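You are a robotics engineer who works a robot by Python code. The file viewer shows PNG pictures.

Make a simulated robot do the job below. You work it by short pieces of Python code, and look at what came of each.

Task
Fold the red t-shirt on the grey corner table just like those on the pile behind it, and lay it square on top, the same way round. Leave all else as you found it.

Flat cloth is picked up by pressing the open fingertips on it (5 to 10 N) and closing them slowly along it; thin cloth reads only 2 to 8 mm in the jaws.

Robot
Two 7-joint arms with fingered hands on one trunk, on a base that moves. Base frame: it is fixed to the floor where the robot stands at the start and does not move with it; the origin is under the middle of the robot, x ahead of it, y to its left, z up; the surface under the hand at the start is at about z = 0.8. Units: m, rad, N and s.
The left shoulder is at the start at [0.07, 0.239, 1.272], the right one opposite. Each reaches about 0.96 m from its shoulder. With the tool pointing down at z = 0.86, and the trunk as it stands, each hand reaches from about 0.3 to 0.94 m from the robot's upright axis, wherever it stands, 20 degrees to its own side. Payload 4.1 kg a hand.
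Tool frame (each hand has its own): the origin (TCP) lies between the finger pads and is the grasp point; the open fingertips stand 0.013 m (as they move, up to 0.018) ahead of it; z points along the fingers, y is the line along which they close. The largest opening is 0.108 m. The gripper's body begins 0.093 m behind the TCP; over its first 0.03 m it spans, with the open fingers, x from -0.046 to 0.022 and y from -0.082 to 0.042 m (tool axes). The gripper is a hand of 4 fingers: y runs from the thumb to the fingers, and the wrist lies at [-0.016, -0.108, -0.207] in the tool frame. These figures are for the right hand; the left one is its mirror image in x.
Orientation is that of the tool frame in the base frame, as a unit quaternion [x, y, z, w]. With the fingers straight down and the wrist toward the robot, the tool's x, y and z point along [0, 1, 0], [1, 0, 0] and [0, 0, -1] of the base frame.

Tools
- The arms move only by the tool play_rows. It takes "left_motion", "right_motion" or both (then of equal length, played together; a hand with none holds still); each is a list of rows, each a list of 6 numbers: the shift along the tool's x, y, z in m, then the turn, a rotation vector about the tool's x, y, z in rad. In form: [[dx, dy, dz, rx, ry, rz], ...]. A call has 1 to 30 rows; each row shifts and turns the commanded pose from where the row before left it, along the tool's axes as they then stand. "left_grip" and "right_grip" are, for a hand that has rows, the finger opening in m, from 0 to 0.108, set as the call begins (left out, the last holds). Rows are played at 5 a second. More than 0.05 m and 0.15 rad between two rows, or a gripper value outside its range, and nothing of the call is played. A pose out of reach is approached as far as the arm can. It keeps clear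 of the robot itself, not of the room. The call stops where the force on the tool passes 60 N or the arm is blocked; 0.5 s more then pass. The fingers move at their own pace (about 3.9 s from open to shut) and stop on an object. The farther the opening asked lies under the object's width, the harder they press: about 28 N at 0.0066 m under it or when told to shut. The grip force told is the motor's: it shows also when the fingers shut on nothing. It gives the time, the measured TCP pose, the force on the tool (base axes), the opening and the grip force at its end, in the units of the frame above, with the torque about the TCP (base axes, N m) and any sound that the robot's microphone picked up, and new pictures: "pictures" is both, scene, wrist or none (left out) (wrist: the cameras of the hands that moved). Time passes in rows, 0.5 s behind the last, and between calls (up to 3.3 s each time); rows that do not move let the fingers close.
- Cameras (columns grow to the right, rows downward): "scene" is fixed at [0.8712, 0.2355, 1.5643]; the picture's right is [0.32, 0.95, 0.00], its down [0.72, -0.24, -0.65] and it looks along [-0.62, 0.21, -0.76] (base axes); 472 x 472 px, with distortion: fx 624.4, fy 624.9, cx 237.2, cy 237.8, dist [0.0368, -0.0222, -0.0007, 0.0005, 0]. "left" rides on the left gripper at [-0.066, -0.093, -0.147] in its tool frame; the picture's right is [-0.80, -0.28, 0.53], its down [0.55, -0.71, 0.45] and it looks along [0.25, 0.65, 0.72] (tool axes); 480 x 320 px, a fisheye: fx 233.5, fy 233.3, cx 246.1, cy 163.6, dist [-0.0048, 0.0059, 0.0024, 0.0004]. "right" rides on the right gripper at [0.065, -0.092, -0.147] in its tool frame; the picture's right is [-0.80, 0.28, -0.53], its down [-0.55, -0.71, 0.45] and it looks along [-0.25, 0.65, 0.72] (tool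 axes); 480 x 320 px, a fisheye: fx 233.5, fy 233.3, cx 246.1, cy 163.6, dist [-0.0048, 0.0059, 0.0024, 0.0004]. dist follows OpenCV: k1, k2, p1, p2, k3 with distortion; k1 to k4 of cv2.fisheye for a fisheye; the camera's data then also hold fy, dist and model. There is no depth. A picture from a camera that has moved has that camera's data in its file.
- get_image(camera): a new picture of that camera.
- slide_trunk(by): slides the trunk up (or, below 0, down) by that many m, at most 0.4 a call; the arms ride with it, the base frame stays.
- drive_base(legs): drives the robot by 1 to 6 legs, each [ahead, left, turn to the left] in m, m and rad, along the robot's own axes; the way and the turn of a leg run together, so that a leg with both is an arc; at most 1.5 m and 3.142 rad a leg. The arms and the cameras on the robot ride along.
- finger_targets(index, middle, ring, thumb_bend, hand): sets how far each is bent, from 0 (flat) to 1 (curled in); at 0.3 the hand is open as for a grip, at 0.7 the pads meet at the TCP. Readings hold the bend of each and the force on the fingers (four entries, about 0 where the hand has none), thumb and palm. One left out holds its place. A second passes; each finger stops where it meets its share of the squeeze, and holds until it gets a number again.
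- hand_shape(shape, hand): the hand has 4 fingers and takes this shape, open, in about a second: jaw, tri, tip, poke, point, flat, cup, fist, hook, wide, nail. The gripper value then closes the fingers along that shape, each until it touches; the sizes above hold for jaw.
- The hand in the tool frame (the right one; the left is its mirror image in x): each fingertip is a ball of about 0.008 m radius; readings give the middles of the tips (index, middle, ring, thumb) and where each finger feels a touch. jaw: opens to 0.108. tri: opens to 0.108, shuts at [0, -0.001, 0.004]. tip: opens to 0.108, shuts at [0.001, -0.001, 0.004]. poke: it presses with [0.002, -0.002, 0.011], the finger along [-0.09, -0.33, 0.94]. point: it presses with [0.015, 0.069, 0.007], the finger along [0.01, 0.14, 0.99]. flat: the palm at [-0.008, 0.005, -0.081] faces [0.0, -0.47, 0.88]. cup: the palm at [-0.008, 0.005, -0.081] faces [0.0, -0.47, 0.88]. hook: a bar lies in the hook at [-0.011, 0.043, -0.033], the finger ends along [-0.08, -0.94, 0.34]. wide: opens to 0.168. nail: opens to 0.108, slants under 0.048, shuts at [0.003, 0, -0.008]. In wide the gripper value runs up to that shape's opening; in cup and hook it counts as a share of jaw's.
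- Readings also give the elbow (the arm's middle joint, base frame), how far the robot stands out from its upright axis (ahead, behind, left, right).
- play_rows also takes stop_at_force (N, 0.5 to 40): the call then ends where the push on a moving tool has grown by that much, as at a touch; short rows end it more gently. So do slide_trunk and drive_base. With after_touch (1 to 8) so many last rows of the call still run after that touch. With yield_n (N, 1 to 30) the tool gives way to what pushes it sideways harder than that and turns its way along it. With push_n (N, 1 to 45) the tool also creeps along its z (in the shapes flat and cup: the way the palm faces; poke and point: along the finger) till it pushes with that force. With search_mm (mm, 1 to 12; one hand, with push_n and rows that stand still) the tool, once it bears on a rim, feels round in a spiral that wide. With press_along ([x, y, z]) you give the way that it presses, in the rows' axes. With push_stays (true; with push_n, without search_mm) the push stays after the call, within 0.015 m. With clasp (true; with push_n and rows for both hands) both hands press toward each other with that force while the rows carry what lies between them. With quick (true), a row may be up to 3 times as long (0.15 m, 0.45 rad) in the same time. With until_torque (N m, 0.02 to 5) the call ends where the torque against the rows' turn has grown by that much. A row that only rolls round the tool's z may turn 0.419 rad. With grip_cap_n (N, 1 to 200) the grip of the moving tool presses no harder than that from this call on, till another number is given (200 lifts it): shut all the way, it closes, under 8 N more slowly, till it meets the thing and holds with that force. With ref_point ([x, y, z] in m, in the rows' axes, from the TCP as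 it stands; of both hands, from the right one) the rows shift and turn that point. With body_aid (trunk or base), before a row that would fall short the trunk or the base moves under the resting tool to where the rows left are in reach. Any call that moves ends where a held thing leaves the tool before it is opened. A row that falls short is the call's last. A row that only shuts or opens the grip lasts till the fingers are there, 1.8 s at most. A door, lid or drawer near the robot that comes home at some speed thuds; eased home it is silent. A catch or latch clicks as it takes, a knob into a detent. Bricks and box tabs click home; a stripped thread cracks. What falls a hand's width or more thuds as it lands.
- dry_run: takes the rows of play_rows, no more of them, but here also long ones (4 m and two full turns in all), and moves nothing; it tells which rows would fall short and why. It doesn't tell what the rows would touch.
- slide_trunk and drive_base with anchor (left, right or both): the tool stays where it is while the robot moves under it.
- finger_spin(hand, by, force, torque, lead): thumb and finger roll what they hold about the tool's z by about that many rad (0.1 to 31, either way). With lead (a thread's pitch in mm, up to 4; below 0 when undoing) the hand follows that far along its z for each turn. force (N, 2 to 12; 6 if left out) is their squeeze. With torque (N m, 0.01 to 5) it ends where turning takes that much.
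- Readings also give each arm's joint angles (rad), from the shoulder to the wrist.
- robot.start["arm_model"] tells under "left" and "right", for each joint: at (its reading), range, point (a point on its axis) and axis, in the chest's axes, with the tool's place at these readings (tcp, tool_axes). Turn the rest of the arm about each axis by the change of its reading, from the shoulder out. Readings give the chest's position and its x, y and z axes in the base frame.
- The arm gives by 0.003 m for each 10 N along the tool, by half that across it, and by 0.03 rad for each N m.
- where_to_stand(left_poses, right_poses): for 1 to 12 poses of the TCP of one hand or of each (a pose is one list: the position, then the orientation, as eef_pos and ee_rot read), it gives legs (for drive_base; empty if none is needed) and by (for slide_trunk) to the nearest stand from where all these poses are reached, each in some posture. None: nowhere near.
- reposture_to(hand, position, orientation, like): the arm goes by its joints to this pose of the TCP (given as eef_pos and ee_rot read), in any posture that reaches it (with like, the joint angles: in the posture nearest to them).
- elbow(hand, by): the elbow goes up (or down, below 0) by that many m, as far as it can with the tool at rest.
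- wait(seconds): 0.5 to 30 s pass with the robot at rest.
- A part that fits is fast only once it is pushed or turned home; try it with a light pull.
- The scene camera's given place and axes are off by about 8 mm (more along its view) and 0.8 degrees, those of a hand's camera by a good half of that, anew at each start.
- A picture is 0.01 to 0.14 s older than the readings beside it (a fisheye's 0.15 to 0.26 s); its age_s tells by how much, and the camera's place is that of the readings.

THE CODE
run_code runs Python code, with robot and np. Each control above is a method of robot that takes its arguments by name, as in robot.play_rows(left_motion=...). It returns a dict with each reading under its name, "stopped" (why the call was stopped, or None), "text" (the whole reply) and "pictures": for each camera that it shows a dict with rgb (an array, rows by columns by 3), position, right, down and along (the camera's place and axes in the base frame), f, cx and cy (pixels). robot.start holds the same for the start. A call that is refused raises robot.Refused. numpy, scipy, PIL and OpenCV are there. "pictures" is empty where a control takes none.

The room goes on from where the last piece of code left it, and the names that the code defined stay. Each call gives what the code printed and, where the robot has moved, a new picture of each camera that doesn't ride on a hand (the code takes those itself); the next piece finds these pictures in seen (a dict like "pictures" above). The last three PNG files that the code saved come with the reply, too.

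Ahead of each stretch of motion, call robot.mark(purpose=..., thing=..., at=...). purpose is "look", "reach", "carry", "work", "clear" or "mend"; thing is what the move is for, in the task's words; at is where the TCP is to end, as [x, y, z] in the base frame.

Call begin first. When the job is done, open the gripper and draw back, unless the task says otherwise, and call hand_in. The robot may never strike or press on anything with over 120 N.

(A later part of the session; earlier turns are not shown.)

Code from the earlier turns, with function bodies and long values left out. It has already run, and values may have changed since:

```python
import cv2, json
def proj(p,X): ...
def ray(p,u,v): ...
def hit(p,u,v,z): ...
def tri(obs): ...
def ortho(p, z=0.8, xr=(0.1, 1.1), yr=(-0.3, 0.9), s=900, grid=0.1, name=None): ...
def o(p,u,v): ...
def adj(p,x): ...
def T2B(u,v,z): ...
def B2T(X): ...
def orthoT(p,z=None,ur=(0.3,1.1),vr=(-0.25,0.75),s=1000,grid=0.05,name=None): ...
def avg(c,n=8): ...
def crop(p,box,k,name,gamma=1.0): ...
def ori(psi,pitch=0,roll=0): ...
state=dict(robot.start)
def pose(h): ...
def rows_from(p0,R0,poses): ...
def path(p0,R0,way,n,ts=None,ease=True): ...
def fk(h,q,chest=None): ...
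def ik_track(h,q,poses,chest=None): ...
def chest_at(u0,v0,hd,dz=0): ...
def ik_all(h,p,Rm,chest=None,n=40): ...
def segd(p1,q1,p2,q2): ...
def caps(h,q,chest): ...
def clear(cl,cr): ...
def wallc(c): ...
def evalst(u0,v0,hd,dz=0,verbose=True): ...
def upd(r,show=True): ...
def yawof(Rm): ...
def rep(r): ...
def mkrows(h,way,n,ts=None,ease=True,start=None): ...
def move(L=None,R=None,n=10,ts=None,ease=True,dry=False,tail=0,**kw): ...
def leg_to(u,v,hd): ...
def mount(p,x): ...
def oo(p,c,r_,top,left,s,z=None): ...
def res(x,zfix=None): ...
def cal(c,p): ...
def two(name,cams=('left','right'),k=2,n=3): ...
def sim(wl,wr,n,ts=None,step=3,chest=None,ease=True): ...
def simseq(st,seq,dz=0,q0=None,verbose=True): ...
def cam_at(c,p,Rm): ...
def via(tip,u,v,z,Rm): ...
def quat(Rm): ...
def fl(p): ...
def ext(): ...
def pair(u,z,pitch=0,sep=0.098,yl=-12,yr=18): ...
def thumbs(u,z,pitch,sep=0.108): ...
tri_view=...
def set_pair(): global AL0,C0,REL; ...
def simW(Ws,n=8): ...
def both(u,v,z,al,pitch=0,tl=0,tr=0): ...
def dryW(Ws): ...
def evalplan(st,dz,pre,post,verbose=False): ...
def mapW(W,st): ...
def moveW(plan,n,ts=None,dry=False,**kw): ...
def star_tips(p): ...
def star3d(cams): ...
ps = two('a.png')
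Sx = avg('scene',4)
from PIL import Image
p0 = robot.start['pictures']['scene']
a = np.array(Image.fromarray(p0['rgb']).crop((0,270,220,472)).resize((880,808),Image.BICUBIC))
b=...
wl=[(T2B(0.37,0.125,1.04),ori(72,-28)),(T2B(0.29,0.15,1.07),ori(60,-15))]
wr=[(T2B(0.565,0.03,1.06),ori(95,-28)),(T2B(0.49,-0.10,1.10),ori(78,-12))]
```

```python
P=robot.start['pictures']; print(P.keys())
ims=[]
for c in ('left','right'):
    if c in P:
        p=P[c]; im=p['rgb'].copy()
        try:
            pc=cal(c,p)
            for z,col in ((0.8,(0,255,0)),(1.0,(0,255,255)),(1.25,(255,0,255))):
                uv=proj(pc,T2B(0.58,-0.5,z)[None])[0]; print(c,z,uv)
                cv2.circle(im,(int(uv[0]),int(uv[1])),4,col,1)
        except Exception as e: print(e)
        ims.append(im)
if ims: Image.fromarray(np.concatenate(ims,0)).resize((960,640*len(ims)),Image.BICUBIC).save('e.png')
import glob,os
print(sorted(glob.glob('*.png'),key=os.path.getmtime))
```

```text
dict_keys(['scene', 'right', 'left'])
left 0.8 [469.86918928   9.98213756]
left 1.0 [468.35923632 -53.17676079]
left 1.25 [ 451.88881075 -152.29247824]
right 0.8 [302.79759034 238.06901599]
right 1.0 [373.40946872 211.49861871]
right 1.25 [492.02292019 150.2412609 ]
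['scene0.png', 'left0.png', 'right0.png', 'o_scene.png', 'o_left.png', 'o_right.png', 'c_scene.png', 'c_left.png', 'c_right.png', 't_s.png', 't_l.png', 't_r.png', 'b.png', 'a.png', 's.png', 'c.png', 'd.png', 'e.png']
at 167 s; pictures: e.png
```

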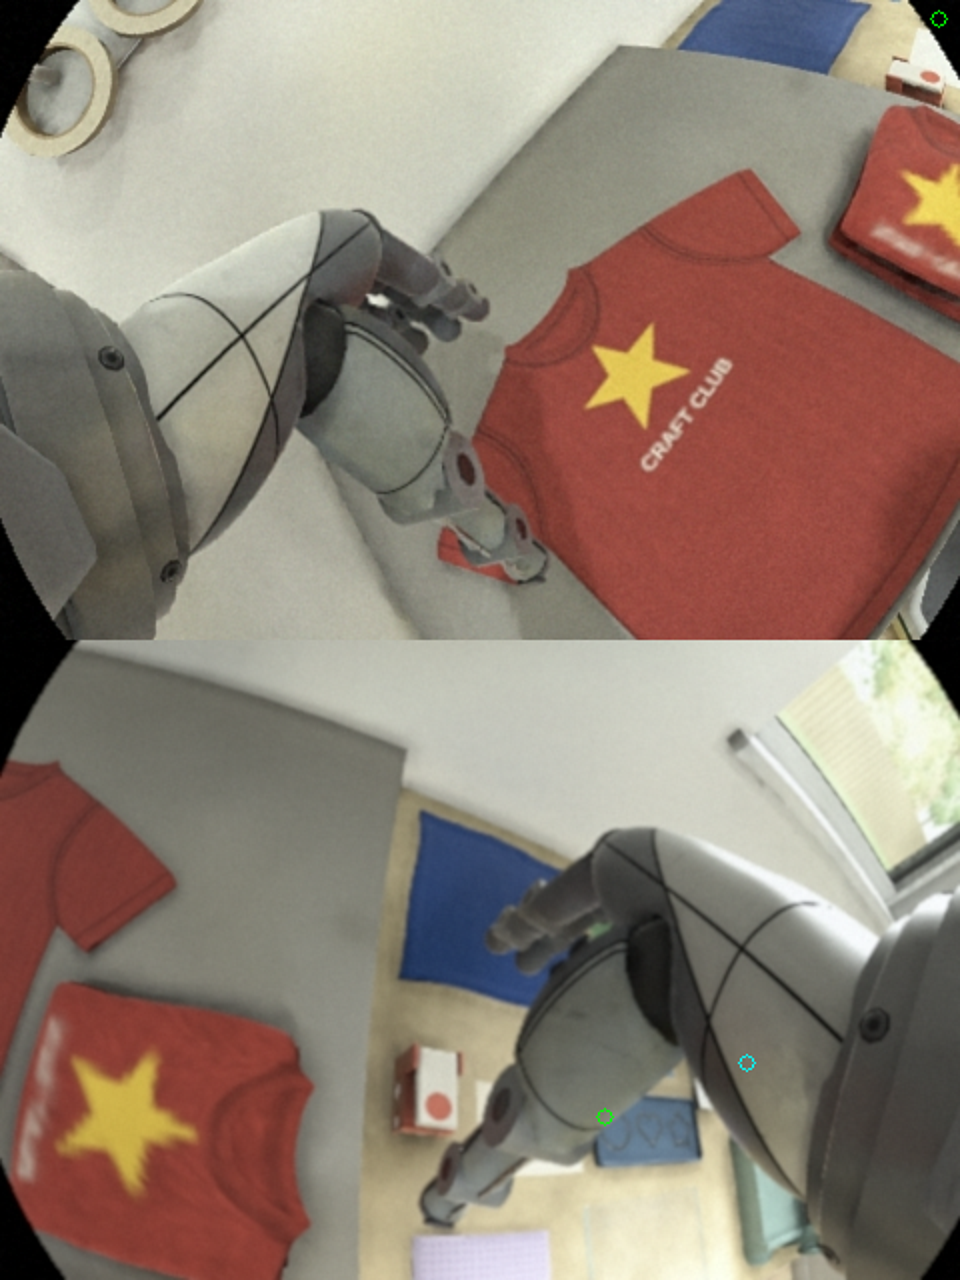

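```python
wl=[(T2B(0.37,0.125,1.04),ori(72,-28)),(T2B(0.29,0.15,1.07),ori(60,-15))]
wr=[(T2B(0.565,0.03,1.065),ori(95,-28)),(T2B(0.50,-0.09,1.12),ori(78,-12))]
robot.mark(purpose='clear',thing='red t-shirt',at=fl(wr[-1][0]))
r=move(L=wl,R=wr,n=14,ts=[0.5,1.0],left_grip=0.108,right_grip=0.108)
rep(state)
ps=two('a.png'); Sx=avg('scene',4)
Image.fromarray(np.clip(Sx['rgb'],0,255).astype(np.uint8)).resize((944,944),Image.LANCZOS).save('s.png')
tri_view('d.png',z=0.92,ur=(0.38,0.64),vr=(-0.18,0.12),s=2000)
```

```text
t 170.6 stopped: None
left T [0.2902 0.1483 1.0702] yaw 60.4 z [-0.13 -0.23 -0.96] w 0.1045 gf 0.0 F [0.0, -2.7, 0.0] ff [0.0, 0.0, 0.0, 0.1, 0.1, 0.0] elb [-0.04  0.29  1.35] q [ 1.54  0.98 -1.48  2.29  1.23 -1.48  1.96]
right T [ 0.499  -0.0902  1.1193] yaw 77.8 z [-0.04 -0.2  -0.98] w 0.1043 gf 0.0 F [-0.8, 0.5, -0.5] ff [0.0, 0.0, 0.0, 0.0, 0.0, 0.0] elb [ 0.57 -0.49  1.31] q [ 1.2   1.31 -1.    2.36  1.39 -1.27  0.76]
arms clear 0.179 wall 0.197 chest [0.0907, -0.291, 1.2734]
t 170.6 stopped: None
left T [0.2902 0.1483 1.0702] yaw 60.4 z [-0.13 -0.23 -0.96] w 0.1045 gf 0.0 F [0.0, -2.7, 0.0] ff [0.0, 0.0, 0.0, 0.1, 0.1, 0.0] elb [-0.04  0.29  1.35] q [ 1.54  0.98 -1.48  2.29  1.23 -1.48  1.96]
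right T [ 0.499  -0.0902  1.1193] yaw 77.8 z [-0.04 -0.2  -0.98] w 0.1043 gf 0.0 F [-0.8, 0.5, -0.5] ff [0.0, 0.0, 0.0, 0.0, 0.0, 0.0] elb [ 0.57 -0.49  1.31] q [ 1.2   1.31 -1.    2.36  1.39 -1.27  0.76]
arms clear 0.179 wall 0.197 chest [0.0907, -0.291, 1.2734]
at 171 s; pictures: scene, a.png, s.png, d.png
```

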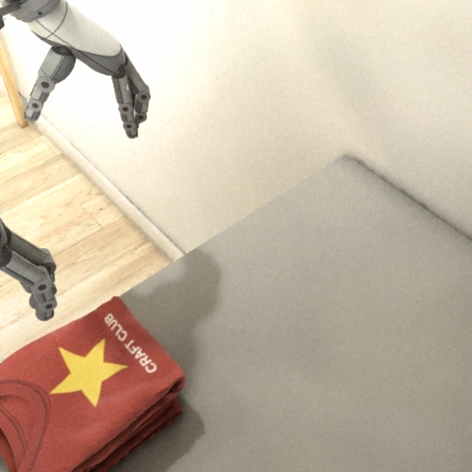

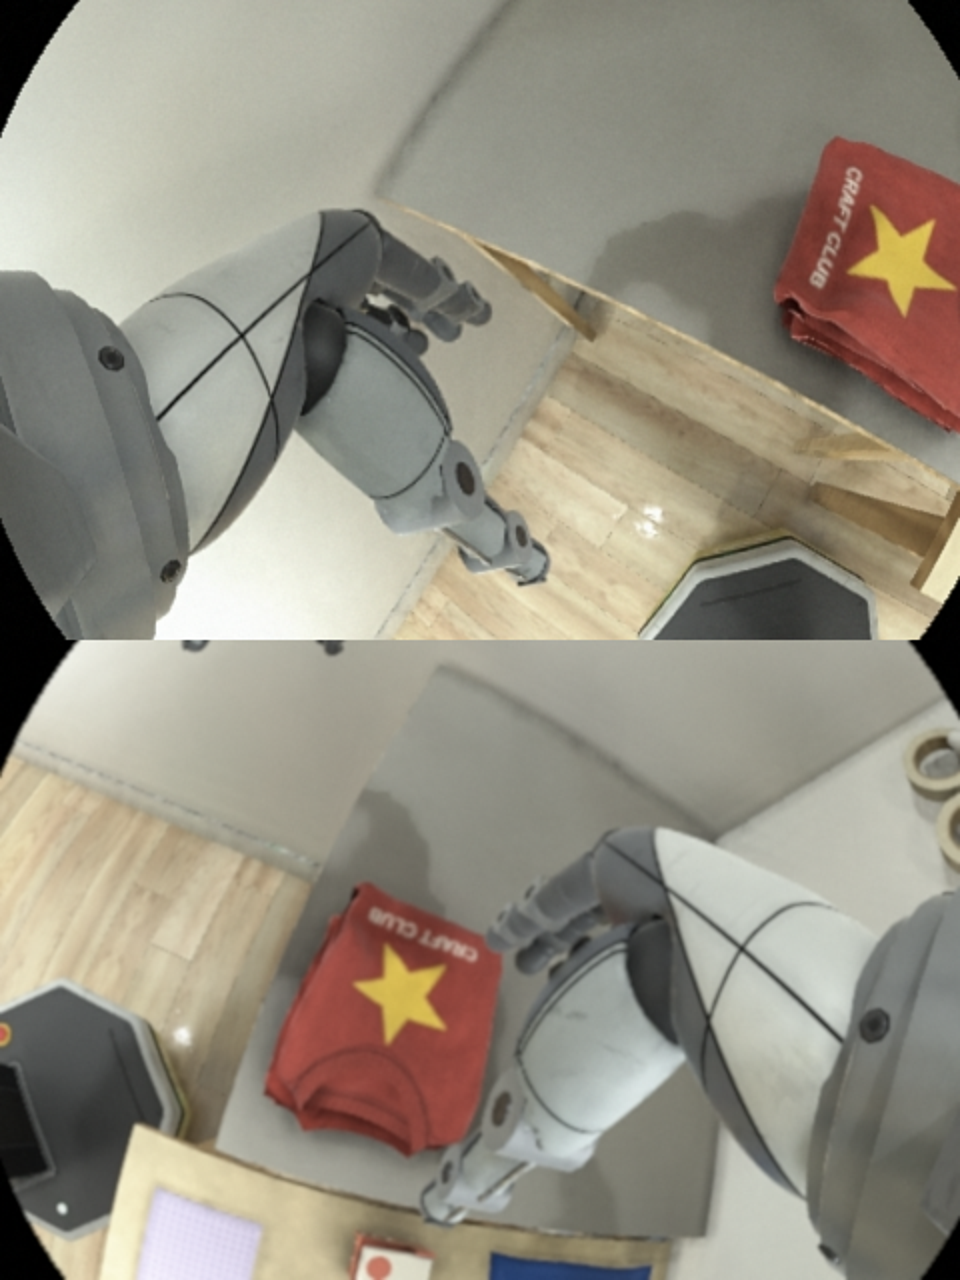

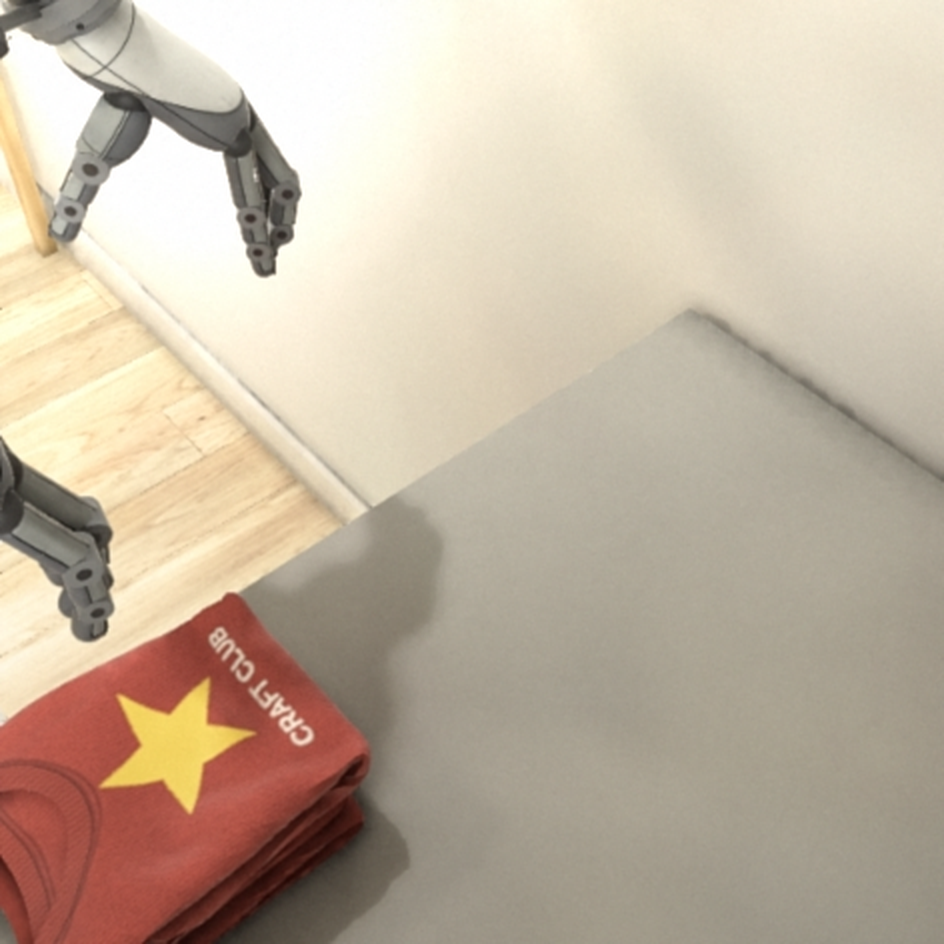

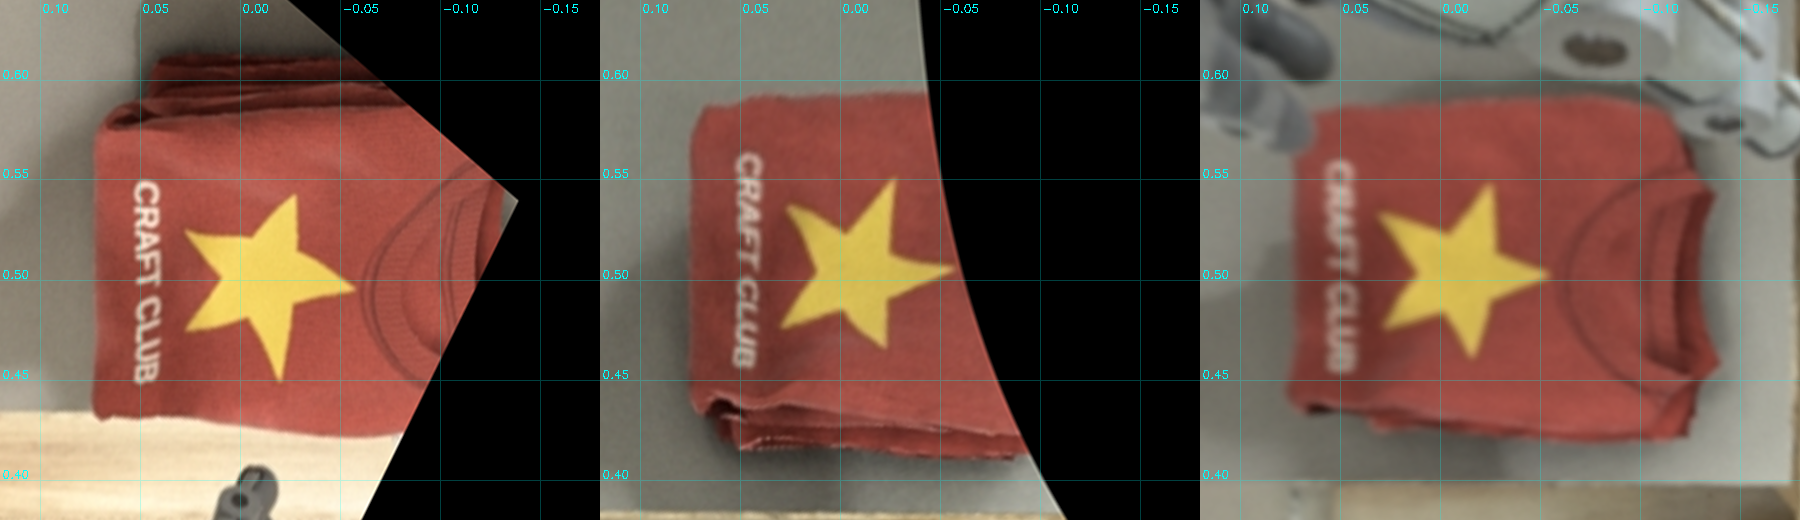

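Request:
hand_in()

```text
Handed in.
```

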